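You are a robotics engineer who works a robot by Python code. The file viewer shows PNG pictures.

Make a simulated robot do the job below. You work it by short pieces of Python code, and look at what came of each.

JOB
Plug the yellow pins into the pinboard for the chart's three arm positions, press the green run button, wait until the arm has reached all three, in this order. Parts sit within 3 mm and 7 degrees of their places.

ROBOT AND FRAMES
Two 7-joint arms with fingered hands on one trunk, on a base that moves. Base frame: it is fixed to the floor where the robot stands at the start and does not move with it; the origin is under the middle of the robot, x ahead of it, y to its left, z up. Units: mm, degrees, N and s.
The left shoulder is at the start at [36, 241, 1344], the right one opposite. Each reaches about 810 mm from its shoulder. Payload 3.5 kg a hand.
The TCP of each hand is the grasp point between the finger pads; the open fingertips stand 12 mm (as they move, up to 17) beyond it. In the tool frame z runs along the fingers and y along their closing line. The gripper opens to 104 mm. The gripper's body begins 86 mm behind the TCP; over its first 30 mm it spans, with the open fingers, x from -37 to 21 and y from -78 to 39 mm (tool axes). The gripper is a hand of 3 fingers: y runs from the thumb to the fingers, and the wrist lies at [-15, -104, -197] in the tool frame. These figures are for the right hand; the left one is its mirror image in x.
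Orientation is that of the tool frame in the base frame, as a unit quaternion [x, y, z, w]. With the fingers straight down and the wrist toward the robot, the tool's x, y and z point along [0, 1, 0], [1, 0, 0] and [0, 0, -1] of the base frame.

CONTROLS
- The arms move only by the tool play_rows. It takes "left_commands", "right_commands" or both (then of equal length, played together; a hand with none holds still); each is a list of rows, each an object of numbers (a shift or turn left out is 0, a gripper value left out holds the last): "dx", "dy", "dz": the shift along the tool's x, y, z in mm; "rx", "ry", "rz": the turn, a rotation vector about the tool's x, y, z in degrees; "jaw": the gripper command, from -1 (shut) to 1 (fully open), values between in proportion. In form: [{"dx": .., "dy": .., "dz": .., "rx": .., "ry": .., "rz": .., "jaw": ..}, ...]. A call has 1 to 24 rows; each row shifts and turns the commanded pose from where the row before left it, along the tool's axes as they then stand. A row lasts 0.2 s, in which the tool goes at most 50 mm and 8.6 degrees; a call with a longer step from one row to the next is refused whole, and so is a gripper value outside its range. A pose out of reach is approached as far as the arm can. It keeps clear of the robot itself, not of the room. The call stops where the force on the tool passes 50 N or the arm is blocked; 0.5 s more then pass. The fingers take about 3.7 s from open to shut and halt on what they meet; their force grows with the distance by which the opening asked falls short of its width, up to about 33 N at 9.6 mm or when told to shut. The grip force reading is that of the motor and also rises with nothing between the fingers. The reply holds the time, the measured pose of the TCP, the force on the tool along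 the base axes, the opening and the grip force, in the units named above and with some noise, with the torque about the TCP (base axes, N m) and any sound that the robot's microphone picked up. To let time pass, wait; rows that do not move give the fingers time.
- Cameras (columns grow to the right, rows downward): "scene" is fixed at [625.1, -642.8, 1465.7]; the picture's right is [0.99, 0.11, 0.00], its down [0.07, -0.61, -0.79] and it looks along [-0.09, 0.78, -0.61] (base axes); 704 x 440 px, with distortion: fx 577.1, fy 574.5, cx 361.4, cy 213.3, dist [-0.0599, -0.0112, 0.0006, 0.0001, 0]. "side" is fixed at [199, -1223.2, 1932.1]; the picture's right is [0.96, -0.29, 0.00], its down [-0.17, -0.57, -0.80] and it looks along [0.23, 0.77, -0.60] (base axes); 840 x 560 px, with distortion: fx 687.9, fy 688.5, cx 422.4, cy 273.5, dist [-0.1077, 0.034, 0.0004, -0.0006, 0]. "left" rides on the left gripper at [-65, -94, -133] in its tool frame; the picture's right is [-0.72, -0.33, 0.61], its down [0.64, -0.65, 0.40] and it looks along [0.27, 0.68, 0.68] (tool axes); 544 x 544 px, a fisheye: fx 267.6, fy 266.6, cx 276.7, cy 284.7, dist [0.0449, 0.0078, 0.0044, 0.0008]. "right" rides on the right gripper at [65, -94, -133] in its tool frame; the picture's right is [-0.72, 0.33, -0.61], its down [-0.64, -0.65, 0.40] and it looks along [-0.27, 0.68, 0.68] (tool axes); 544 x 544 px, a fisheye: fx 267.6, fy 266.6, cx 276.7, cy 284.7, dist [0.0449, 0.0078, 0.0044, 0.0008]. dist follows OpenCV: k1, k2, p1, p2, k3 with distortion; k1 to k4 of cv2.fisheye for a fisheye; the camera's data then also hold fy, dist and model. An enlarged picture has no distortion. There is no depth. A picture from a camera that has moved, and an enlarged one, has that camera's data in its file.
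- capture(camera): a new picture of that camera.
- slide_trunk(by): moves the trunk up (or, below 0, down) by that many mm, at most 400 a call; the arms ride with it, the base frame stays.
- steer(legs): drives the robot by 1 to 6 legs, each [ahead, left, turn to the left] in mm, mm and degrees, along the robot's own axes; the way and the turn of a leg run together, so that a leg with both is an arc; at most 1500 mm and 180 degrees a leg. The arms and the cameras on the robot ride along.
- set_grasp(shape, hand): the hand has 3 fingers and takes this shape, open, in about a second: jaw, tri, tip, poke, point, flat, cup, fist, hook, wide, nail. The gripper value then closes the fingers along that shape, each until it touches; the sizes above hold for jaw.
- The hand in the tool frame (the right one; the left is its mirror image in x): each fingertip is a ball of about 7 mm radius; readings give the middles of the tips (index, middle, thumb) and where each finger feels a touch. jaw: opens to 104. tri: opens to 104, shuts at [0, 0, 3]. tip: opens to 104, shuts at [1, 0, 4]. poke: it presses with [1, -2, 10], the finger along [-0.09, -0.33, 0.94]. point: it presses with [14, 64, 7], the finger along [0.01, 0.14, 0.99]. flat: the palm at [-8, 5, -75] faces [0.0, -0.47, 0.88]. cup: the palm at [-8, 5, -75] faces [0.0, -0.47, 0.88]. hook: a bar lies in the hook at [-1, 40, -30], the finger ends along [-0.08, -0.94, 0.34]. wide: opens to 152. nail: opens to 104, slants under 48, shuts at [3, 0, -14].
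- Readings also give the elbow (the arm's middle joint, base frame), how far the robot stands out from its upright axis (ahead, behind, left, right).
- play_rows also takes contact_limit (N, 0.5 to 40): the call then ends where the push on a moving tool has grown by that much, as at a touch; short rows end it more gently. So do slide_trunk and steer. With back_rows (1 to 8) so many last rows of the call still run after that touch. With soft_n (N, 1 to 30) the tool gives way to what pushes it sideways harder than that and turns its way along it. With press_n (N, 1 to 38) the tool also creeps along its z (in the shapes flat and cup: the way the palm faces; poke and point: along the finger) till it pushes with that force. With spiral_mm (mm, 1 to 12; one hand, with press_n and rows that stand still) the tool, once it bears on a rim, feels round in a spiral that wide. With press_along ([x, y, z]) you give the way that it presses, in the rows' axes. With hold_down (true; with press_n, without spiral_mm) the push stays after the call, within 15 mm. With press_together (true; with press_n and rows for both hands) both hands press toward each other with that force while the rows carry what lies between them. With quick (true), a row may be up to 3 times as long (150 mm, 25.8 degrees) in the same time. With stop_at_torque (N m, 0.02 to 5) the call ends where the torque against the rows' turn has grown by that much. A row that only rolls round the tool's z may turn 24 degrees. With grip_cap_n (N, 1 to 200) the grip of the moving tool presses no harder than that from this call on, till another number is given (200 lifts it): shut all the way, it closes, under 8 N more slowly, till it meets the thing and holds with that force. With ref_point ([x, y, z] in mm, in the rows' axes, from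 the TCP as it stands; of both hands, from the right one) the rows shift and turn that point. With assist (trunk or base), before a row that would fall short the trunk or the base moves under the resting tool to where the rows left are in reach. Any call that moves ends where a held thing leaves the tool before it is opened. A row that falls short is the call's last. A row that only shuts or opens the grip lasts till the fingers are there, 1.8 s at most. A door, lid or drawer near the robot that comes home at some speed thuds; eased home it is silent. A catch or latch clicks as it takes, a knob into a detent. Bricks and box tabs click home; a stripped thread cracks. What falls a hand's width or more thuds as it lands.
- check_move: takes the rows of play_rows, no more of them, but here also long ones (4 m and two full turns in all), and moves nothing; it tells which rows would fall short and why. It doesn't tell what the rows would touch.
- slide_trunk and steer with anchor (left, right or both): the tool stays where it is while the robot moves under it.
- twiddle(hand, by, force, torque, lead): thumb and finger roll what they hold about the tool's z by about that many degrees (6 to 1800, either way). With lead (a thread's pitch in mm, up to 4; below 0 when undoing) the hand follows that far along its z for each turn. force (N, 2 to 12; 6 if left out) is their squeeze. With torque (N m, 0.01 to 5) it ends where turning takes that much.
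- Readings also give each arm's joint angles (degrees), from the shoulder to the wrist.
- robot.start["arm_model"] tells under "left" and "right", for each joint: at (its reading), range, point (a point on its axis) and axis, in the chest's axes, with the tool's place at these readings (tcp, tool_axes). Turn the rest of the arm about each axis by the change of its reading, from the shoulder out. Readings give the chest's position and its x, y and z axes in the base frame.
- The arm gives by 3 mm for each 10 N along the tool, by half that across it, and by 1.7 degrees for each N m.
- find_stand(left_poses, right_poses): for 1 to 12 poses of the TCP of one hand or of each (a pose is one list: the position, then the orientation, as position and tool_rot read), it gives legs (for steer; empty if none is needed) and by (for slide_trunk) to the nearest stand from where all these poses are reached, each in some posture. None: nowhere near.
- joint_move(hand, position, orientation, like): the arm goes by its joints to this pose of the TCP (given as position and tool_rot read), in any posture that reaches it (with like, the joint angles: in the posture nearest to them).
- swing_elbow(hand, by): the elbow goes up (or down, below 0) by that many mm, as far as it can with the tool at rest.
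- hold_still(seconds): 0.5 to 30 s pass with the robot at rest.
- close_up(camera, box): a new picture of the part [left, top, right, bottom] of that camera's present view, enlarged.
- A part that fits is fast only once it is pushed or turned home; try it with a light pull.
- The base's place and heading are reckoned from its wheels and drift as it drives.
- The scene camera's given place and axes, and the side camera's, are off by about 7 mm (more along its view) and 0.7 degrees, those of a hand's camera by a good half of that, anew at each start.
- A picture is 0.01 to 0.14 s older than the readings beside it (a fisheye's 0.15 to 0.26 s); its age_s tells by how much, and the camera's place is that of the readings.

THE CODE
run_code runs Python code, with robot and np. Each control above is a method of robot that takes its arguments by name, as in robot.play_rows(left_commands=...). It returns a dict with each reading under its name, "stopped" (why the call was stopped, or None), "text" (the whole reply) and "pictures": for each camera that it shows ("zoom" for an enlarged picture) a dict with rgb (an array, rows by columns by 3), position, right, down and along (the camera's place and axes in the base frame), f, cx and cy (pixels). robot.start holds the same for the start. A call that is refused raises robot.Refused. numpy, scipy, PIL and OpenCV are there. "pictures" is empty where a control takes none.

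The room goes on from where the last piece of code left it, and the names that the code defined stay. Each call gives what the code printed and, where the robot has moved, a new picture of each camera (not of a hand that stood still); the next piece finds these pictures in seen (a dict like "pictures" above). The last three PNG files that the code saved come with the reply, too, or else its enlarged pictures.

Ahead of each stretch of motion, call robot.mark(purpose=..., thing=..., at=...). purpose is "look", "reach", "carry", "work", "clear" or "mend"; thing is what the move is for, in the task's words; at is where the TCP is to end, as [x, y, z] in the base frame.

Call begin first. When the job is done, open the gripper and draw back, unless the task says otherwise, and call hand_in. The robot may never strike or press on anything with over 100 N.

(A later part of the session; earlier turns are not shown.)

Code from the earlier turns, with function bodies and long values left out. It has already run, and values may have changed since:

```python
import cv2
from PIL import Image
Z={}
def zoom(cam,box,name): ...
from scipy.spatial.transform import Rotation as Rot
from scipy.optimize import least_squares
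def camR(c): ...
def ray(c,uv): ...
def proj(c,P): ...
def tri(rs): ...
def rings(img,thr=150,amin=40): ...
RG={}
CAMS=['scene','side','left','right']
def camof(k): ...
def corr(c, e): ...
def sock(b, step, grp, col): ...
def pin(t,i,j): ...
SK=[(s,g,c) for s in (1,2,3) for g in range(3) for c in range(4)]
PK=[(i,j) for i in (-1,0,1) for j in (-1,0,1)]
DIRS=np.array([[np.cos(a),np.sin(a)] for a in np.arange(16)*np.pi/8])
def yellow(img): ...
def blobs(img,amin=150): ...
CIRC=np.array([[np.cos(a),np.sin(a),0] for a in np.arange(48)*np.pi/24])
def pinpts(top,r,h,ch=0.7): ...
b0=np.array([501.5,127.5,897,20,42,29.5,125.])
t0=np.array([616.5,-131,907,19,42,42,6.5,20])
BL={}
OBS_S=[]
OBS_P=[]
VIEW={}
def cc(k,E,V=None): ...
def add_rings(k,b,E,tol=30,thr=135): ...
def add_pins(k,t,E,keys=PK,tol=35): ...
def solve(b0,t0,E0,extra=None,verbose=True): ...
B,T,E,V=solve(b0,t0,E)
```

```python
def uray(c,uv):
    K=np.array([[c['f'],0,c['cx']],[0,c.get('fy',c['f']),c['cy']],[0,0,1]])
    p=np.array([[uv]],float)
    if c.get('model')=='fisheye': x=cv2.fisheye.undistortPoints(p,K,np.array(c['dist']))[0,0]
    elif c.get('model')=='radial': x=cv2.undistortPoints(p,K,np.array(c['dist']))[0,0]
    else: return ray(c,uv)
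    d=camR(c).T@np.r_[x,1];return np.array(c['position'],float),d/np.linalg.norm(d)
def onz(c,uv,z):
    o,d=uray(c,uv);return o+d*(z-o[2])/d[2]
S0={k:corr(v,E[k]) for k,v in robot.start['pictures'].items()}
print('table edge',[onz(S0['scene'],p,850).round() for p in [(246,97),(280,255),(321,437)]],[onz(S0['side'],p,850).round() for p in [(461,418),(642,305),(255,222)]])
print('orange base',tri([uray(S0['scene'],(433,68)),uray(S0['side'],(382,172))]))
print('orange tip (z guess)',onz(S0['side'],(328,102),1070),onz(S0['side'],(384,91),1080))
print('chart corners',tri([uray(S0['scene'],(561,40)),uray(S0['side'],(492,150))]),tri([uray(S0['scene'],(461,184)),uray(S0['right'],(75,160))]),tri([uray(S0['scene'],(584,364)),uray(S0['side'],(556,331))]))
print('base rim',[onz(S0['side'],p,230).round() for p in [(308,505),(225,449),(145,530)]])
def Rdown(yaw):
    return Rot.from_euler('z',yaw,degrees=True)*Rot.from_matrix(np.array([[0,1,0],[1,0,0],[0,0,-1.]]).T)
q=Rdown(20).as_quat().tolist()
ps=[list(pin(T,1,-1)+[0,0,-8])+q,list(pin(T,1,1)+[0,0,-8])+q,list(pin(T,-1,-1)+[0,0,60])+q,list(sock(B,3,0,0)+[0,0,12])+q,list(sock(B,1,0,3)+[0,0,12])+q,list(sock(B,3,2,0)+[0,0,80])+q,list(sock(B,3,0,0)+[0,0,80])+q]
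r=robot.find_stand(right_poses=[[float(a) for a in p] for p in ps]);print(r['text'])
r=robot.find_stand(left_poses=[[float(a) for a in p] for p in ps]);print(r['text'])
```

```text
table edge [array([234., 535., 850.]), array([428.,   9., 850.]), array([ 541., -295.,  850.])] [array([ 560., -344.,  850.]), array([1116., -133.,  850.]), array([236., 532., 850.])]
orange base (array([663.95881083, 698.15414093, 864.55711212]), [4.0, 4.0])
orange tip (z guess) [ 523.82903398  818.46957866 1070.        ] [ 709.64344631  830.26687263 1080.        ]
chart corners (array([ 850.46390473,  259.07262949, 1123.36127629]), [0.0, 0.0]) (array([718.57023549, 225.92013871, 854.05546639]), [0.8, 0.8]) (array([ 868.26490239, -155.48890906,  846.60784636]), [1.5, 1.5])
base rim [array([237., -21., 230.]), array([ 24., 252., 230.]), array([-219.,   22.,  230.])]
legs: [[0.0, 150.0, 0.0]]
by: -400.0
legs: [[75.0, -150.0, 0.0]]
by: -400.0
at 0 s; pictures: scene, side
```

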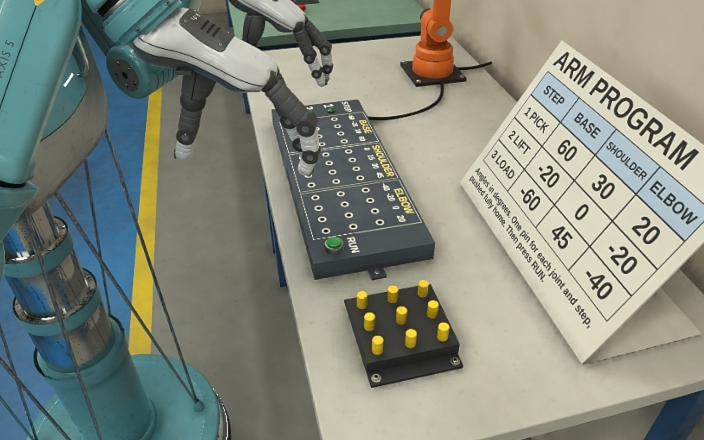

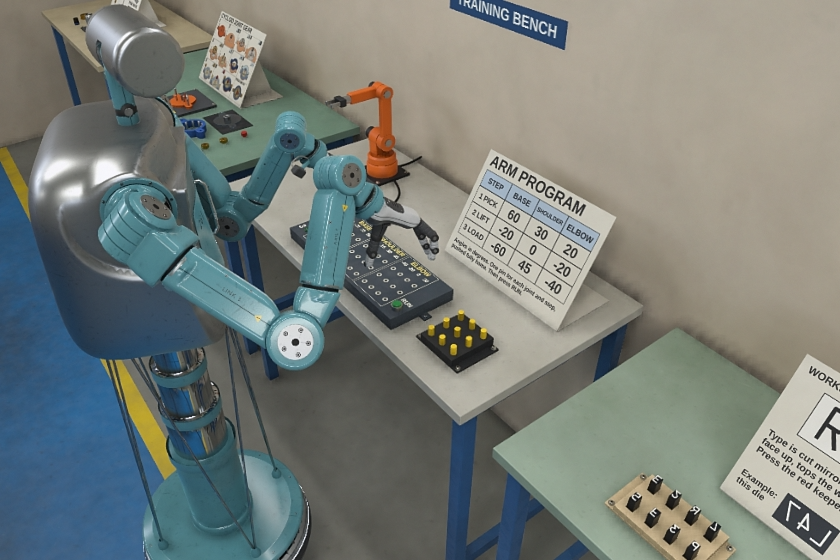

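```python
AM=robot.start['arm_model']
def fk(hand,qq):
    m=AM[hand];R=np.eye(3);t=np.zeros(3);pts=[]
    for i in range(7):
        p=np.array(m['point'][i]);a=np.array(m['axis'][i]);a=a/np.linalg.norm(a)
        pts.append(R@p+t)
        Ri=Rot.from_rotvec(a*np.radians(qq[i]-m['at'][i])).as_matrix()
        t=t+R@(p-Ri@p);R=R@Ri
    return R@np.array(m['tcp'])+t,R@np.array(m['tool_axes']).T,np.array(pts)
m=AM['right'];P=np.array(m['point']);print('upper',np.linalg.norm(P[3]-P[1]),'fore',np.linalg.norm(P[5]-P[3]))
CH0=np.array(robot.start['chest position']);CR0=np.array(robot.start['chest axes']).T
def chest(x,y,h,dz):
    Rz=Rot.from_euler('z',h,degrees=True).as_matrix();return Rz@CH0+[x,y,dz],Rz@CR0
def ik(hand,p,R,ch,q0):
    pl=ch[1].T@(p-ch[0]);Rl=ch[1].T@R.as_matrix();rg=np.array(AM[hand]['range'])
    def f(q):
        a,b,_=fk(hand,q);return np.r_[a-pl,300*Rot.from_matrix(b@Rl.T).as_rotvec(),0.01*(q-q0)]
    s=least_squares(f,np.clip(q0,rg[:,0]+.1,rg[:,1]-.1),bounds=(rg[:,0],rg[:,1]))
    pts=fk(hand,s.x)[2]
    return s.x,np.linalg.norm(s.fun[:6]),pts[3],np.linalg.norm(pts[5]-pts[1])
tg={'pinfar':pin(T,1,-1)+[0,0,-8],'pinnear':pin(T,-1,1)+[0,0,50],'s300':sock(B,3,0,0)+[0,0,12],'s103':sock(B,1,0,3)+[0,0,12],'s320up':sock(B,3,2,0)+[0,0,75],'btn':np.array([518,-6,905.])}
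for st in [(0,170,20,-100),(0,170,20,0),(-20,150,20,-150),(20,170,20,-60),(0,120,30,-100)]:
  for yaw in (20,):
    print(st,yaw);ch=chest(*st)
    for k,p in tg.items():
        q,e,el,d=ik('right',p,Rdown(yaw),ch,np.array(AM['right']['at']));print('  ',k,q.round(),round(e,1),'elbow(chest)',el.round(),round(d))
```

```text
upper 302.9647834320022 fore 279.86005431286543
(0, 170, 20, -100) 20
   pinfar [ 31.  44.   0.  64.  50. -64. -20.] 0.0 elbow(chest) [ 156. -450. -172.] 522
   pinnear [  9.  38.  19. 107.  43. -85.  -4.] 0.0 elbow(chest) [  83. -435. -223.] 392
   s300 [ 36.  -1. -60. 100.  -3. -98.  60.] 0.0 elbow(chest) [ 208. -212. -236.] 419
   s103 [ 39.   8. -48.  94.   5. -87.  48.] 0.0 elbow(chest) [ 225. -263. -222.] 438
   s320up [ 23.  34. -26. 131.  21. -99.  40.] 0.0 elbow(chest) [ 146. -398. -226.] 296
   btn [  3.  39.  -0. 120.  31. -78.  19.] 0.0 elbow(chest) [  62. -430. -232.] 341
(0, 170, 20, 0) 20
   pinfar [ 34.  38.  -3.  44.  54. -48. -34.] 0.0 elbow(chest) [ 176. -424. -183.] 560
   pinnear [  2.  39.  11.  97.  42. -65.  -5.] 0.0 elbow(chest) [  55. -434. -231.] 429
   s300 [ 29.  -0. -62.  86. -10. -81.  63.] 0.0 elbow(chest) [ 177. -214. -258.] 464
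   s103 [ 33.   7. -50.  80.  -1. -70.  50.] 0.0 elbow(chest) [ 199. -254. -244.] 482
   s320up [ 13.  35. -31. 120.  12. -80.  42.] 0.0 elbow(chest) [ 102. -400. -244.] 339
   btn [ -0.  41. -12. 107.  26. -58.  23.] 0.0 elbow(chest) [  47. -434. -231.] 393
(-20, 150, 20, -150) 20
   pinfar [ 39.  44.  -4.  64.  48. -69. -16.] 0.0 elbow(chest) [ 180. -449. -150.] 522
   pinnear [ 20.  42.  13. 106.  44. -90.   1.] 0.0 elbow(chest) [ 120. -448. -197.] 396
   s300 [  44.   -4.  -57.   96.    1. -102.   58.] 0.0 elbow(chest) [ 237. -193. -206.] 429
   s103 [ 47.   5. -46.  90.   9. -92.  46.] 0.0 elbow(chest) [ 254. -245. -193.] 451
   s320up [  35.   29.  -27.  127.   25. -107.   39.] 0.0 elbow(chest) [ 195. -378. -206.] 311
   btn [ 15.  40.  -4. 120.  34. -87.  21.] 0.0 elbow(chest) [ 108. -433. -217.] 342
(20, 170, 20, -60) 20
   pinfar [ 24.  43.   2.  66.  50. -59. -20.] 0.0 elbow(chest) [ 136. -446. -190.] 518
   pinnear [  2.  36.  20. 108.  41. -79.  -5.] 0.0 elbow(chest) [  54. -425. -238.] 386
   s300 [ 31.  -0. -63.  97.  -7. -94.  63.] 0.0 elbow(chest) [ 188. -213. -251.] 427
   s103 [ 34.   8. -50.  93.   1. -83.  50.] 0.0 elbow(chest) [ 205. -263. -239.] 441
   s320up [ 17.  35. -29. 131.  16. -92.  43.] 0.0 elbow(chest) [ 116. -403. -237.] 293
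   btn [ -4.  39.  -2. 119.  27. -71.  21.] 0.0 elbow(chest) [  34. -430. -236.] 342
(0, 120, 30, -100) 20
   pinfar [ 12.  44.  19.  80.  45. -68. -12.] 0.0 elbow(chest) [  90. -457. -201.] 482
   pinnear [ -0.  31.  33. 117.  37. -91.  -3.] 0.0 elbow(chest) [  44. -411. -249.] 352
   s300 [  37.    0.  -57.   97.   -5. -101.   65.] 0.0 elbow(chest) [ 215. -218. -231.] 429
   s103 [ 38.  11. -45.  95.   3. -91.  53.] 0.0 elbow(chest) [ 222. -279. -222.] 435
   s320up [  19.   35.  -23.  135.   17. -103.   47.] 0.0 elbow(chest) [ 128. -405. -230.] 277
   btn [ -6.  34.  10. 127.  25. -83.  22.] 0.0 elbow(chest) [  20. -412. -250.] 309
at 0 s; pictures: none, as the robot has not moved
```

```python
robot.mark(purpose='reach',thing='yellow pin',at=[570.,-109.,895.])
r=robot.steer(legs=[[18,145,20]]);print(r['stopped'])
r=robot.slide_trunk(by=-80);print(r['text'])
LAST=r
```

```text
None
clock: 3.4
left_position: [360.3, 394.0, 1029.7]
left_tool_rot: [0.573, 0.819, -0.002, -0.001]
left_wrist_force: [-0.3, 0.2, -0.1]
left_moment: [-0.03, 0.03, 0.01]
left_gripper_width: 103.7
left_finger_force: 0.1
left_shape: jaw
left_fingertips: [[-6.8, 57.7, 3.4], [11.1, 59.4, 4.5], [-0.2, -59.1, 2.0]]
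left_joint angles: [24.9, -10.9, -20.0, 128.8, -17.3, -115.2, 9.2]
left_elbow: [101.4, 370.7, 997.0]
right_position: [506.3, 108.6, 1103.3]
right_tool_rot: [0.573, 0.82, 0.0, 0.0]
right_wrist_force: [0.7, -0.2, 0.3]
right_moment: [0.04, -0.02, 0.0]
right_gripper_width: 103.4
right_finger_force: 0.1
right_shape: jaw
right_fingertips: [[5.9, 57.9, 2.8], [-11.6, 59.3, 4.9], [-0.7, -59.4, 1.9]]
right_joint angles: [50.4, 30.9, -24.9, 125.4, 35.3, -115.2, 40.9]
right_elbow: [365.3, -128.5, 1097.7]
trunk travel left (down, up): [-359.0, 395.0]
robot x, y, heading: [-8.2, 141.5, 20.0]
stands out: [546.0, 240.0, 302.0, 457.0]
chest position: [21.7, 156.5, 1265.6]
chest axes: [[0.9357, 0.3425, -0.0843], [-0.3437, 0.9391, 0.0], [0.0792, 0.029, 0.9964]]
at 3 s; pictures: scene, right, left, side
```

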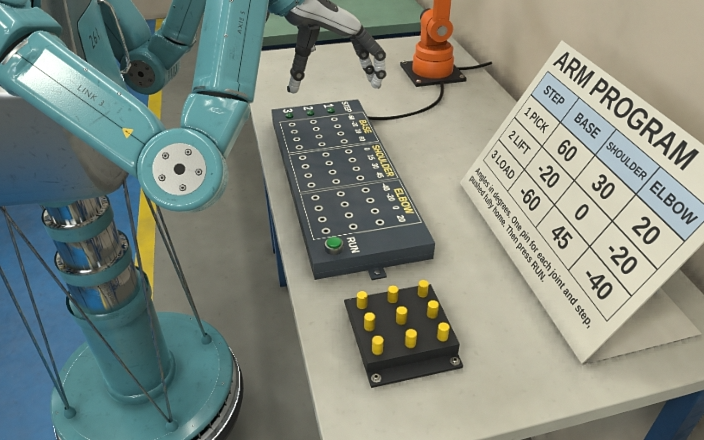

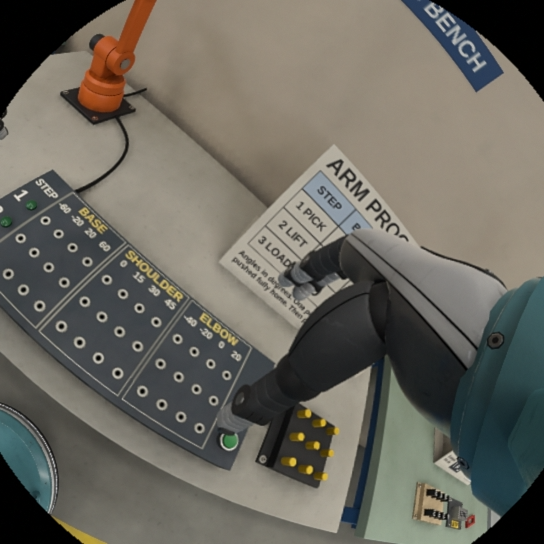

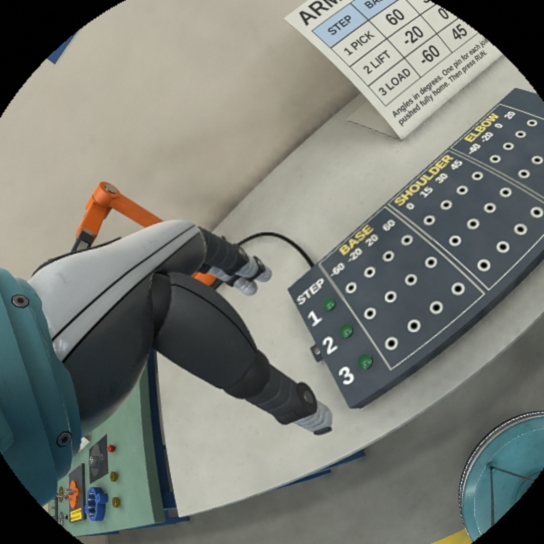

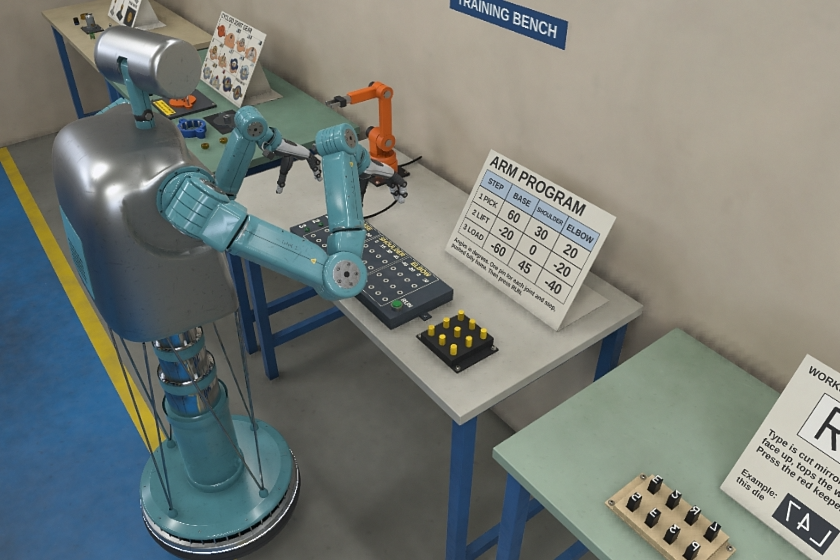

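```python
print(seen['scene']['position'])
zoom('right',[0,195,130,350],'r1_boardA')
zoom('right',[60,270,160,390],'r1_boardB')
zoom('right',[130,320,250,460],'r1_boardC')
zoom('left',[330,240,470,370],'l1_boardA')
zoom('left',[410,150,544,280],'l1_boardB')
zoom('scene',[275,100,400,190],'scene_boardA2')
zoom('right',[255,395,350,495],'r1_tray')
zoom('right',[200,230,400,450],'r1_fingers')
for k in ['r1_boardA','r1_boardB','r1_boardC','l1_boardA','l1_boardB','scene_boardA2']:
    print(k,add_rings(k,B,E,tol=20),len(RG[k]))
    if k[1]=='1': VIEW[k]=k[:2]
print(add_pins('r1_tray',T,E));VIEW['r1_tray']='r1'
```

```text
[ 625.1 -642.8 1465.7]
r1_boardA 2.11 times; it has an f, cx and cy of its own (544, 544, 3)
r1_boardB 3.41 times; it has an f, cx and cy of its own (544, 544, 3)
r1_boardC 2.90 times; it has an f, cx and cy of its own (544, 544, 3)
l1_boardA 2.99 times; it has an f, cx and cy of its own (544, 544, 3)
l1_boardB 1.99 times; it has an f, cx and cy of its own (544, 544, 3)
scene_boardA2 4.86 times; it has an f, cx and cy of its own (442, 704, 3)
r1_tray 3.69 times; it has an f, cx and cy of its own (544, 544, 3)
r1_fingers 2.09 times; it has an f, cx and cy of its own (544, 544, 3)
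r1_boardA 20 20
r1_boardB 14 14
r1_boardC 16 16
l1_boardA 13 13
l1_boardB 19 19
scene_boardA2 24 24
9
at 3 s; pictures: 025_zoom.png, 026_zoom.png, 027_zoom.png
```

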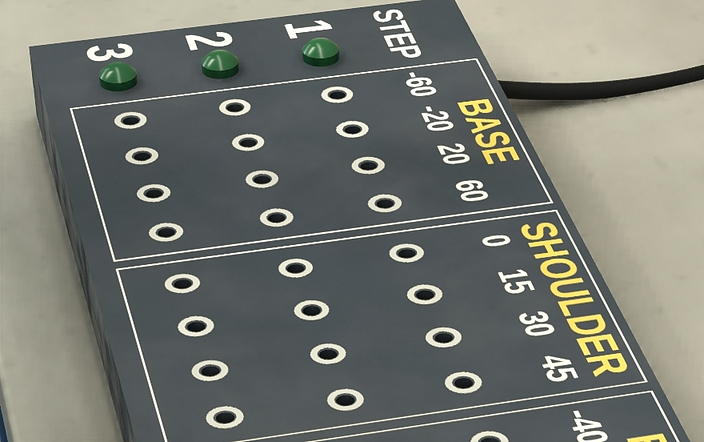

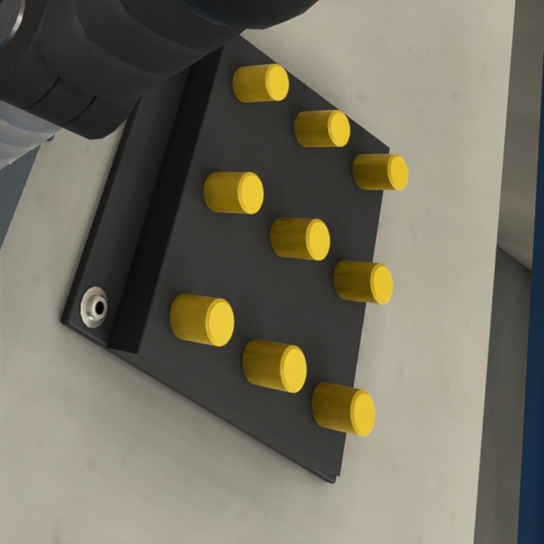

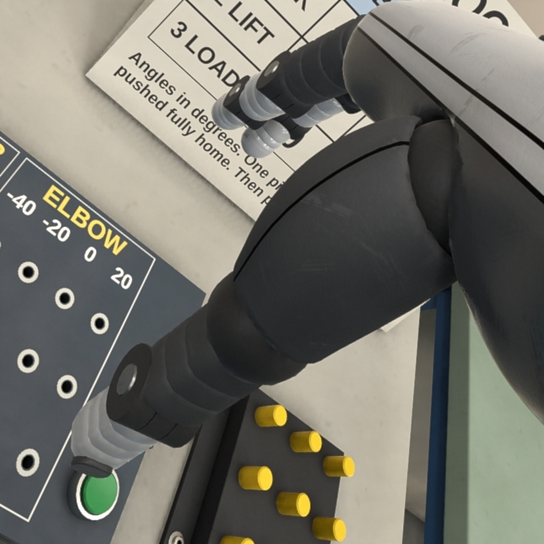

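```python
DR=np.zeros(3)
def drift(c,D):
    Rz=Rot.from_euler('z',D[2],degrees=True).as_matrix();c2=dict(c);o=np.array([-8,141,0.])
    c2['position']=Rz@(np.array(c['position'])-o)+o+[D[0],D[1],0]
    for a in('right','down','along'): c2[a]=Rz@c[a]
    return c2
def cc(k,E,V=None,D=None):
    D=DR if D is None else D
    c=corr(Z[k],E[camof(k)])
    if V is not None and k in VIEW and VIEW[k] in V: c=corr(c,V[VIEW[k]])
    if k[0]=='s' or k[:3] in('l0_','r0_'): c=drift(c,D)
    return c
def solve(b0,t0,E0,D0,extra=None,verbose=True,sv=(0.6,0.12)):
    vs=sorted(set(VIEW.values()))
    gs={};gp={}
    for k,s,uv in OBS_S: gs.setdefault(k,[]).append((SK.index(s),uv))
    for k,s,sup in OBS_P: gp.setdefault(k,[]).append((PK.index(s),sup))
    def unpack(x):
        b=x[:7];t=x[7:15];E={c:x[15+6*i:21+6*i] for i,c in enumerate(CAMS)}
        V={v:x[42+6*i:48+6*i] for i,v in enumerate(vs)}
        return b,t,E,V,x[39:42]
    def res(x,det=False):
        b,t,E,V,D=unpack(x);C={k:cc(k,E,V,D) for k in set(gs)|set(gp)}
        SP=np.array([sock(b,*s) for s in SK]);PP=np.array([pinpts(pin(t,*s),t[6],t[7]) for s in PK])
        r1=np.concatenate([(proj(C[k],SP[[a for a,_ in o]])-[u for _,u in o]).ravel()/0.4 for k,o in gs.items()])
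        r2=np.concatenate([((proj(C[k],PP[[a for a,_ in o]].reshape(-1,3))@DIRS.T).reshape(len(o),-1,16).max(1)-[u for _,u in o]).ravel()/1.5 for k,o in gp.items()])
        pr=[np.r_[E[c][:3]/np.array([3.5,3.5,6]),E[c][3:]/0.4]/(1 if c in('scene','side') else 0.55) for c in CAMS]
        pv=[np.r_[V[v][:3]/sv[0],V[v][3:]/sv[1]] for v in vs]
        if det: return r1*0.4,r2*1.5
        return np.concatenate([r1,r2,D/[4,4,.5]]+pr+pv+([extra(b,t,E,V)] if extra else []))
    x0=np.r_[b0,t0,np.concatenate([E0[c] for c in CAMS]),D0,np.zeros(6*len(vs))]
    s=least_squares(res,x0,x_scale='jac')
    sd=np.sqrt(np.diag(np.linalg.inv(s.jac.T@s.jac)))
    b,t,E,V,D=unpack(s.x)
    if verbose:
        r1,r2=res(s.x,True);print('rms',r1.std(),r2.std())
        print('b',b.round(2),sd[:7].round(2));print('t',t.round(2),sd[7:15].round(2));print('drift',D.round(2))
        for i,c in enumerate(CAMS): print(c,E[c].round(2),sd[15+6*i:21+6*i].round(2))
        for v in vs: print(v,V[v].round(2))
    return b,t,E,V,D
B,T,E,V,DR=solve(B,T,E,DR)
def pose(r,h='right'): return np.array(r[h+'_position'],float),Rot.from_quat(r[h+'_tool_rot'])
def mkrows(p0,R0,wps,jaws=None):
    rows=[];p,R=np.array(p0,float),R0
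    for i,(pn,Rn) in enumerate(wps):
        d=R.inv().apply(np.array(pn)-p);rv=np.degrees((R.inv()*Rn).as_rotvec())
        row=dict(zip(['dx','dy','dz','rx','ry','rz'],[float(a) for a in np.r_[d,rv]]))
        j=jaws[i] if isinstance(jaws,(list,tuple)) else jaws
        if j is not None: row['jaw']=float(j)
        rows.append(row);p,R=np.array(pn,float),Rn
    return rows
def ease(n):
    t=np.arange(1,n+1)/n;return 0.25*t+0.75*(1-np.cos(np.pi*t))/2
def line(p0,R0,p1,R1,n):
    rv=(R0.inv()*R1).as_rotvec()
    return [(p0+(np.array(p1)-p0)*s,R0*Rot.from_rotvec(rv*s)) for s in ease(n)]
def loc(x,y,z): return Rot.from_euler('z',20,degrees=True).apply([x,y,z])+[-8,141.5,0]
pl,Rl=pose(LAST,'left');pr_,Rr=pose(LAST)
print(loc(410,320,1000),pin(T,-1,1))
Lrows=mkrows(pl,Rl,line(pl,Rl,loc(420,310,1000),Rdown(-10),14))
Rrows=mkrows(pr_,Rr,line(pr_,Rr,pin(T,-1,1)+[0,0,40],Rdown(20),14),jaws=32/52-1)
print(robot.check_move(left_commands=Lrows,right_commands=Rrows)['text'])
```

```text
rms 0.16293601520219725 0.4463032703097343
b [508.18 133.52 886.13  20.    43.82  29.9  127.44] [1.64 1.44 2.05 0.14 0.15 0.1  0.44]
t [ 623.56 -130.81  899.68   19.99   43.8    39.8     6.94   21.14] [1.84 1.77 2.03 0.15 0.16 0.14 0.05 0.18]
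drift [-1.57  1.61 -0.05]
scene [-1.36 -1.94 -6.07 -0.67  0.4   0.28] [1.84 1.64 2.38 0.03 0.1  0.08]
side [-0.46  2.8   2.48  0.01  0.56 -0.01] [2.45 1.9  4.51 0.05 0.1  0.09]
left [ 1.98  0.07  1.83 -0.14 -0.03 -0.06] [1.34 1.46 1.9  0.11 0.1  0.11]
right [ 0.15 -2.13 -3.06  0.3   0.21 -0.22] [1.38 1.32 1.77 0.11 0.1  0.11]
l0 [-0.2   0.23  0.06 -0.06 -0.06  0.04]
l1 [ 0.39 -0.22 -0.    0.02  0.05 -0.05]
r0 [ 0.39 -0.03 -0.12  0.11  0.02 -0.03]
r1 [-0.37 -0.18  0.02 -0.02  0.04 -0.04]
[ 267.82752866  582.42989742 1000.        ] [ 568.79350261 -108.38374207  899.68482326]
every row is in reach
left fingertips at the last pose, as now bent (base frame): [[337.0, 561.0, 996.0], [341.0, 578.0, 995.0], [223.0, 587.0, 997.0]]
right fingertips at the last pose, as now bent (base frame): [[622.0, -83.0, 935.0], [629.0, -99.0, 934.0], [514.0, -129.0, 936.0]]
at 3 s; pictures: scene, side
```

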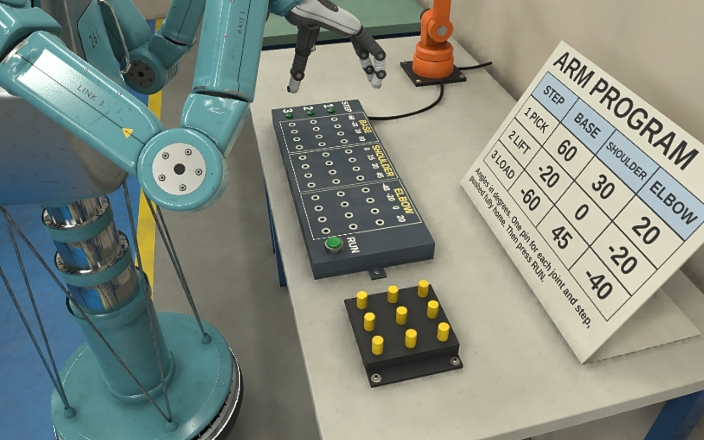

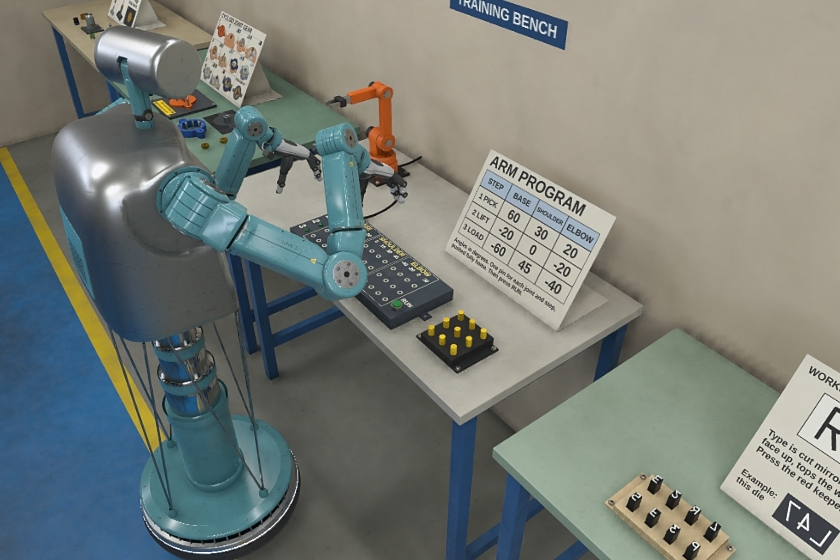

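```python
robot.mark(purpose='reach',thing='yellow pin',at=(pin(T,-1,1)+[0,0,-5]).tolist())
RT=Rdown(20)
GOFF=np.array([-2.0,0,0])   # where the pin should lie in the tool frame
hov=pin(T,-1,1)-RT.apply(GOFF)+[0,0,28]
Rrows=mkrows(pr_,Rr,line(pr_,Rr,hov,RT,14),jaws=32/52-1)
LAST=robot.play_rows(left_commands=Lrows,right_commands=Rrows);print(LAST['text']);print(hov)
CMD=[hov.copy(),RT]
zoom('right',[170,250,370,450],'r2_tray')
zoom('scene',[310,215,470,365],'scene_t2')
zoom('side',[390,270,510,380],'side_t2')
```

```text
clock: 6.7
left_position: [281.3, 577.1, 997.6]
left_tool_rot: [0.764, 0.645, 0.004, 0.003]
left_wrist_force: [0.3, 0.2, -1.1]
left_moment: [-0.01, 0.0, -0.02]
left_gripper_width: 103.7
left_finger_force: 0.0
left_shape: jaw
left_fingertips: [[-6.8, 57.7, 3.4], [11.1, 59.4, 4.5], [-0.2, -59.1, 2.0]]
left_joint angles: [14.2, 33.1, 10.2, 124.7, 52.2, -96.3, -11.0]
left_elbow: [-34.4, 571.5, 1019.9]
right_position: [569.5, -105.7, 926.4]
right_tool_rot: [0.573, 0.82, 0.0, 0.0]
right_wrist_force: [0.1, 0.5, -0.8]
right_moment: [0.01, 0.0, 0.0]
right_gripper_width: 31.1
right_finger_force: 0.0
right_shape: jaw
right_fingertips: [[6.0, 23.1, 3.6], [-10.5, 22.6, 3.8], [-0.1, -23.9, 3.2]]
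right_joint angles: [4.9, 66.5, -8.4, 107.1, 51.3, -54.7, 23.4]
right_elbow: [246.1, -310.3, 1139.1]
left joints allow a turn about the tool's z of: [190.0, -60.0]
right joints allow a turn about the tool's z of: [80.0, -170.0]
trunk travel left (down, up): [-359.0, 395.0]
robot x, y, heading: [-8.2, 141.5, 20.0]
stands out: [515.0, 240.0, 478.0, 587.0]
chest position: [21.5, 156.4, 1264.3]
chest axes: [[0.9357, 0.3425, -0.0851], [-0.3437, 0.9391, 0.0], [0.0799, 0.0292, 0.9964]]
[ 568.10946233 -106.50435683  927.68482326]
r2_tray 2.31 times; it has an f, cx and cy of its own (544, 544, 3)
scene_t2 2.91 times; it has an f, cx and cy of its own (442, 704, 3)
side_t2 5.11 times; it has an f, cx and cy of its own (564, 840, 3)
at 7 s; pictures: scene, right, left, side, 031_zoom.png, 032_zoom.png, 033_zoom.png
```

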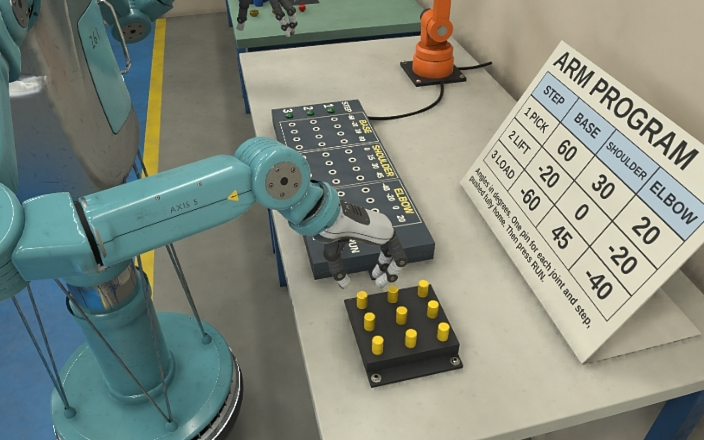

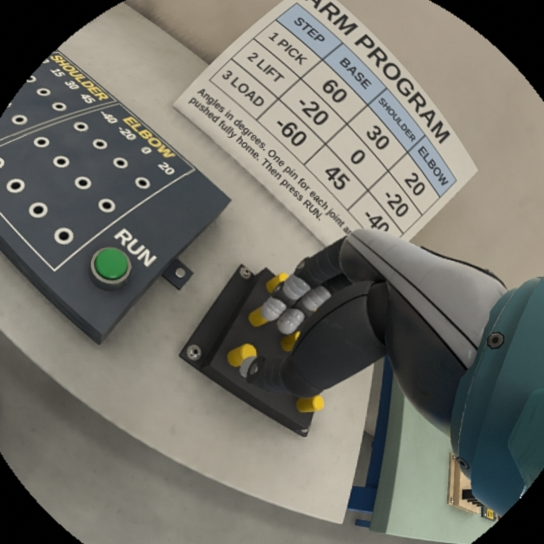

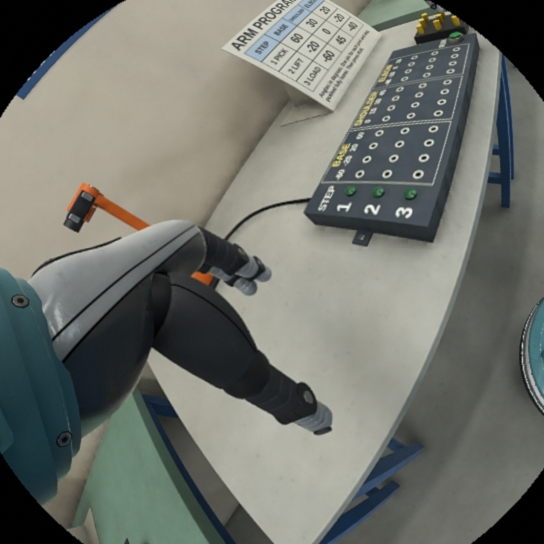

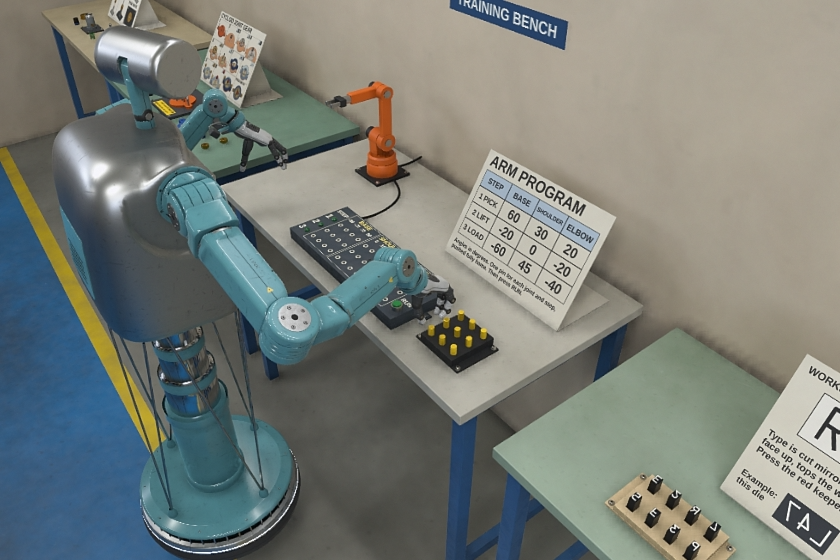

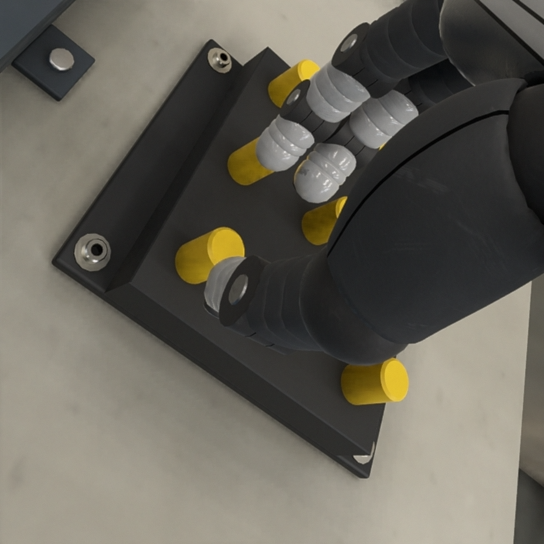

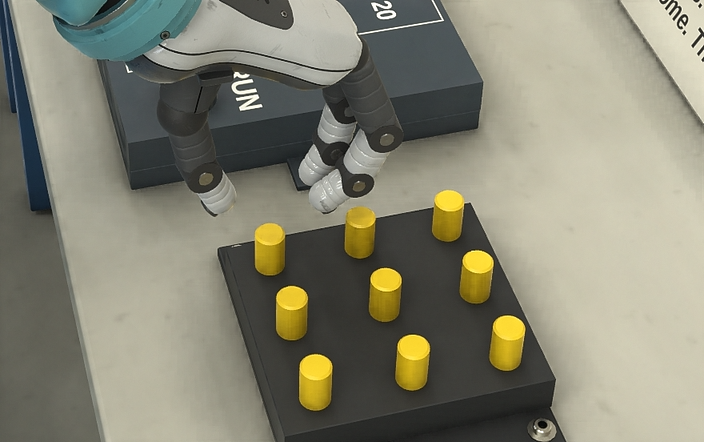

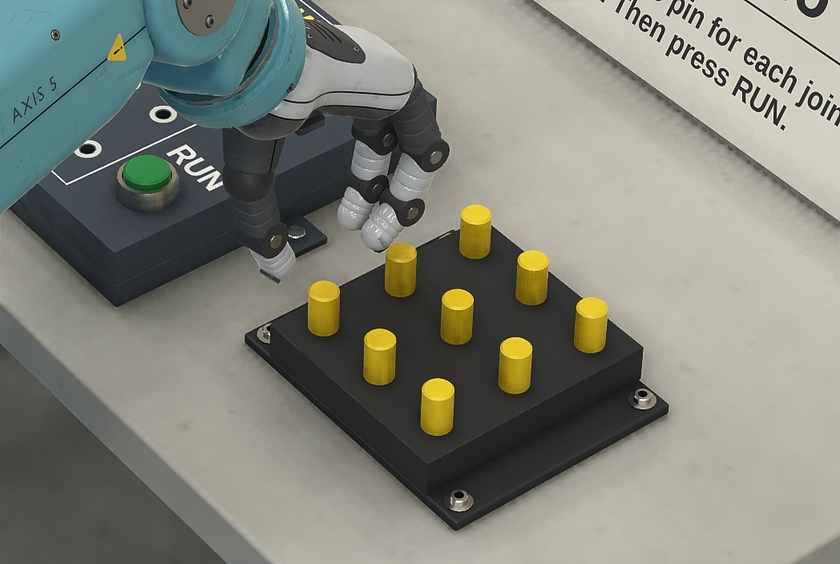

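```python
zoom('right',[0,100,170,280],'r2_board')
zoom('left',[335,50,480,200],'l2_board')
print(add_rings('r2_board',B,E,tol=20),add_rings('l2_board',B,E,tol=12));VIEW['r2_board']='r2';VIEW['l2_board']='l2'
print(add_pins('r2_tray',T,E,keys=[(-1,-1)]));VIEW['r2_tray']='r2'
B,T,E,V,DR=solve(B,T,E,DR)
def overlay(k,fn,crop=None,s=3,balls=(),pts=(),lines=(),c=None,rad=7):
    c=c or cc(k,E,V);I=cv2.resize(Z[k]['rgb'],None,fx=s,fy=s,interpolation=cv2.INTER_CUBIC).copy()
    f=lambda P:np.round(((proj(c,P)+.5)*s-.5)*16).astype(np.int32)
    for P in balls:
        d=P-c['position'];d/=np.linalg.norm(d);a=np.cross(d,[0,0,1]);a/=np.linalg.norm(a);b=np.cross(d,a)
        cv2.polylines(I,[f(P+rad*(CIRC[:,:1]*a+CIRC[:,1:2]*b))],True,(255,0,0),1,cv2.LINE_AA,4)
    for P in pts: cv2.circle(I,tuple(int(v) for v in f(P)[0]),40,(255,0,255),-1,cv2.LINE_AA,4)
    for L in lines: cv2.polylines(I,[f(L)],True,(0,255,255),1,cv2.LINE_AA,4)
    if crop: I=I[crop[1]*s:crop[3]*s,crop[0]*s:crop[2]*s]
    if fn: Image.fromarray(I).save(fn)
    return I
p,R=pose(LAST);tips=[p+R.apply(t) for t in LAST['right_fingertips']]
overlay('r2_tray','a.png',[160,70,420,350],balls=tips)
overlay('scene_t2','b.png',[140,100,420,290],balls=tips)
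overlay('side_t2','c.png',[210,130,490,350],balls=tips)
for n,a,b in [('thumbIP',(206,178),(277,242)),('midDIP',(359,187),(413,213)),('midPIP',(387,139),(435,157))]:
    X,e=tri([ray(cc('scene_t2',E,V),a),ray(cc('side_t2',E,V),b)]);print(n,R.inv().apply(X-p).round(1),e)
```

```text
r2_board 0.96 times; it has an f, cx and cy of its own (544, 544, 3)
l2_board 1.85 times; it has an f, cx and cy of its own (544, 544, 3)
19 36
0
rms 0.16064244130305544 0.44570229482585805
b [509.35 133.54 884.38  20.1   44.    30.02 127.97] [1.2  1.14 1.58 0.1  0.08 0.05 0.23]
t [ 625.63 -131.68  897.99   20.09   43.98   39.96    6.96   21.22] [1.38 1.38 1.58 0.11 0.09 0.08 0.04 0.17]
drift [-0.79  0.06  0.02]
scene [-0.37 -0.95 -8.19 -0.67  0.38  0.26] [1.56 1.45 1.88 0.03 0.08 0.07]
side [ 0.73  3.62 -2.6   0.01  0.53 -0.02] [2.37 1.83 3.09 0.05 0.08 0.08]
left [ 1.86  0.47  1.97 -0.14 -0.04 -0.1 ] [1.19 1.2  1.55 0.09 0.08 0.09]
right [ 0.39 -2.05 -3.05  0.32  0.13 -0.24] [1.27 1.19 1.54 0.09 0.09 0.09]
l0 [-0.22  0.41  0.06 -0.08 -0.05  0.06]
l1 [ 0.58 -0.22  0.45 -0.04  0.02 -0.08]
l2 [-0.19 -0.14 -0.45  0.08  0.01 -0.01]
r0 [ 0.43 -0.02 -0.01  0.1   0.08 -0.02]
r1 [-0.35 -0.26  0.68  0.02  0.09 -0.07]
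r2 [-0.05  0.08 -0.77 -0.03 -0.13  0.02]
thumbIP [ -8.4 -30.4 -18.4] [0.4, 0.4]
midDIP [-18.8  37.3  -7. ] [0.1, 0.1]
midPIP [-17.5  49.7 -32.2] [0.1, 0.1]
at 7 s; pictures: a.png, b.png, c.png
```

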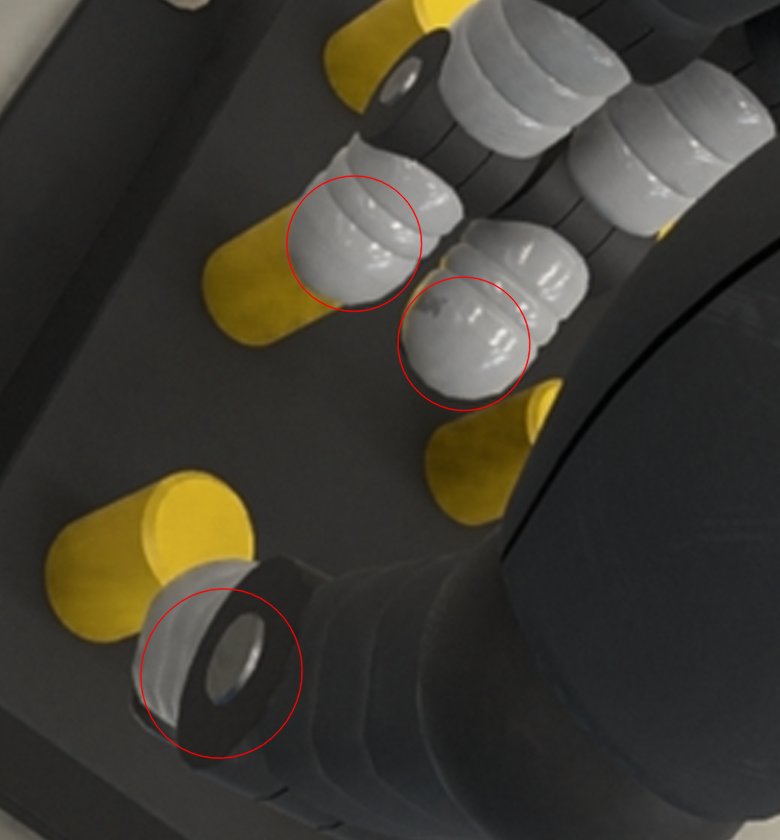

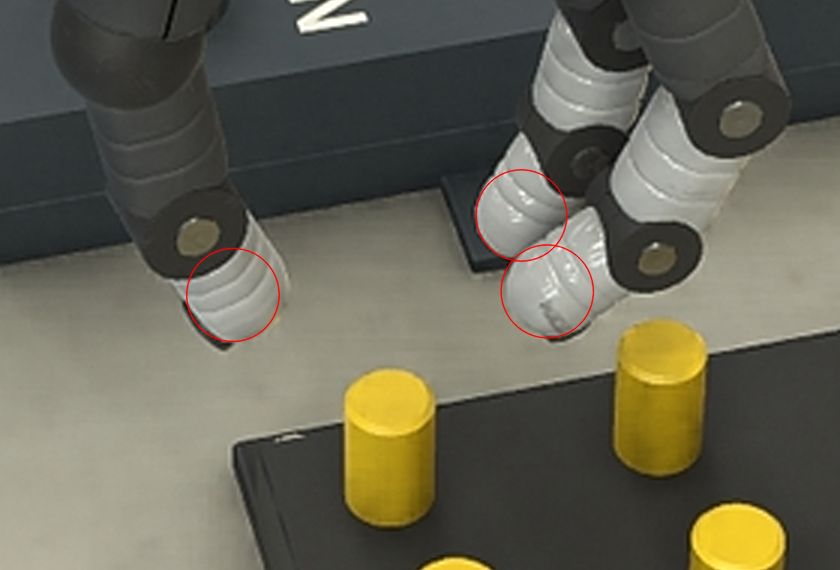

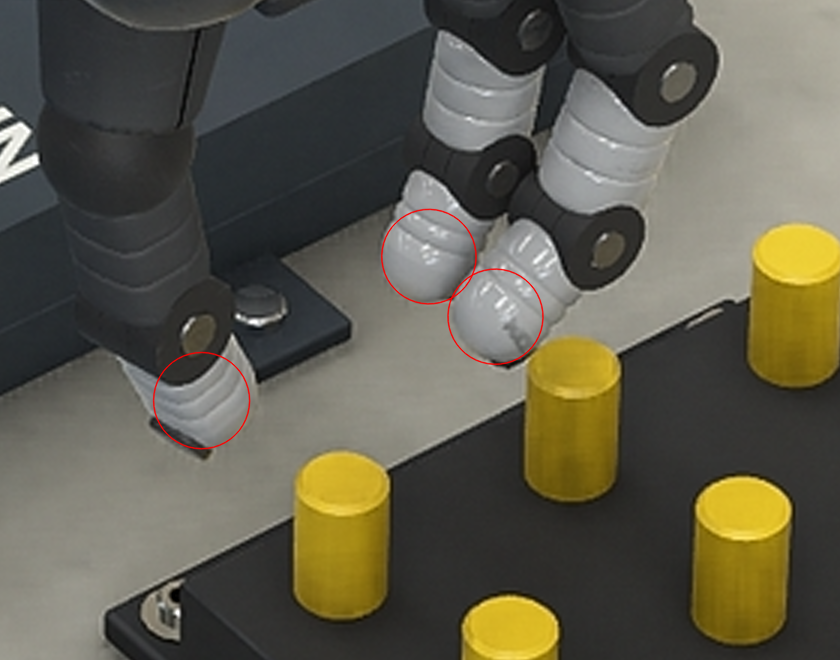

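```python
GOFF=np.array([-2.2,0.7,0])
JOPEN=25/52-1
def spline_path(P,n,r=15):
    # polyline with rounded corners, resampled with eased timing
    P=[np.array(p,float) for p in P];pts=[P[0]]
    rs=r if isinstance(r,(list,tuple)) else [r]*(len(P)-2)
    for i in range(1,len(P)-1):
        a,b,c=P[i-1],P[i],P[i+1];la,lc=np.linalg.norm(a-b),np.linalg.norm(c-b)
        ra,rc=rs[i-1] if isinstance(rs[i-1],(list,tuple)) else (rs[i-1],rs[i-1])
        s=b+(a-b)/la*min(ra,la*(1 if i==1 else .5));e=b+(c-b)/lc*min(rc,lc*(1 if i==len(P)-2 else .5))
        for t in np.linspace(0,1,20): pts.append((1-t)**2*s+2*t*(1-t)*b+t*t*e)
    pts.append(P[-1]);pts=np.array(pts)
    d=np.diff(pts,axis=0);d[:,2]*=2.5   # slower on the vertical parts
    L=np.r_[0,np.cumsum(np.linalg.norm(d,axis=1))]
    return [np.array([np.interp(s*L[-1],L,pts[:,k]) for k in range(3)]) for s in ease(n)]
def brief(r):
    print('t',r['clock'],'stop',r['stopped'],'pos',r['right_position'],'tilt',np.degrees((RT.inv()*pose(r)[1]).as_rotvec()).round(1),'F',r['right_wrist_force'],'M',r['right_moment'],'w',r['right_gripper_width'],'grip',r['right_finger_force'],'tips',r['right_fingertips'])
    known=('clock','left','right_position','right_tool_rot','right_wrist_force:','right_moment:','right_gripper_width','right_finger_force','right_shape','right_fingertips','right_joint','right_elbow','right joints','trunk','robot x','stands','chest')
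    for l in r['text'].split('\n'):
        if not l.startswith(known): print('   ',l)
def go(pts,jaws=None,R=None,**kw):
    global LAST
    p,R0=pose(LAST);R=RT if R is None else R
    rv=(R0.inv()*R).as_rotvec()
    if np.degrees(np.linalg.norm(rv))<0.25: rv=rv*0
    e=ease(len(pts))
    LAST=robot.play_rows(right_commands=mkrows(p,R0,[(q,R0*Rot.from_rotvec(rv*s)) for q,s in zip(pts,e)],jaws),**kw);brief(LAST);return LAST
def rows(rs,**kw):
    global LAST
    LAST=robot.play_rows(right_commands=rs,**kw);brief(LAST);return LAST
g=pin(T,1,1)-RT.apply(GOFF)+[0,0,-4.5]
robot.mark(purpose='reach',thing='yellow pin',at=g.tolist())
p,R=pose(LAST)
go(spline_path([p,g+[0,0,32],g+[0,0,19]],6,r=[(40,13)]),jaws=JOPEN);print(g)
def zoom_at(cam,P,half,name):
    c=corr(seen[cam] if cam!='right' else robot.capture(camera='right')['pictures']['right'],E[camof(name)])
    u,v=proj(c,P)[0];hx,hy=half if isinstance(half,tuple) else (half,half)
    H,W=c['rgb'].shape[:2]
    r=robot.close_up(camera=cam,box=[int(max(0,u-hx)),int(max(0,v-hy)),int(min(W,u+hx)),int(min(H,v+hy))]);Z[name]=r['pictures']['zoom'];return Z[name]
p,R=pose(LAST);tips=[p+R.apply(t) for t in LAST['right_fingertips']]
zoom_at('right',p-[0,0,15],55,'rX');zoom_at('scene',p-[0,0,10],(58,36),'sceneX');zoom_at('side',p-[0,0,10],(70,46),'sideX')
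ln=[pin(T,1,1)+CIRC*7,pin(T,1,1)+CIRC*7-[0,0,22]]
overlay('rX','a.png',s=1,balls=tips,lines=ln);overlay('sceneX','b.png',s=1,balls=tips,lines=ln);overlay('sideX','c.png',s=1,balls=tips,lines=ln)
```

```text
t 8.4 stop None pos [650.9, -78.9, 911.5] tilt [ 0.   0.  -0.1] F [-0.1, -0.6, -0.2] M [0.01, 0.02, 0.01] w 27.1 grip 0.1 tips [[5.3, 19.4, 4.1], [-10.9, 18.5, 4.4], [0.6, -20.1, 1.6]]
[651.79904621 -77.21788344 893.49237029]
at 8 s; pictures: scene, right, side, a.png, b.png, c.png
```

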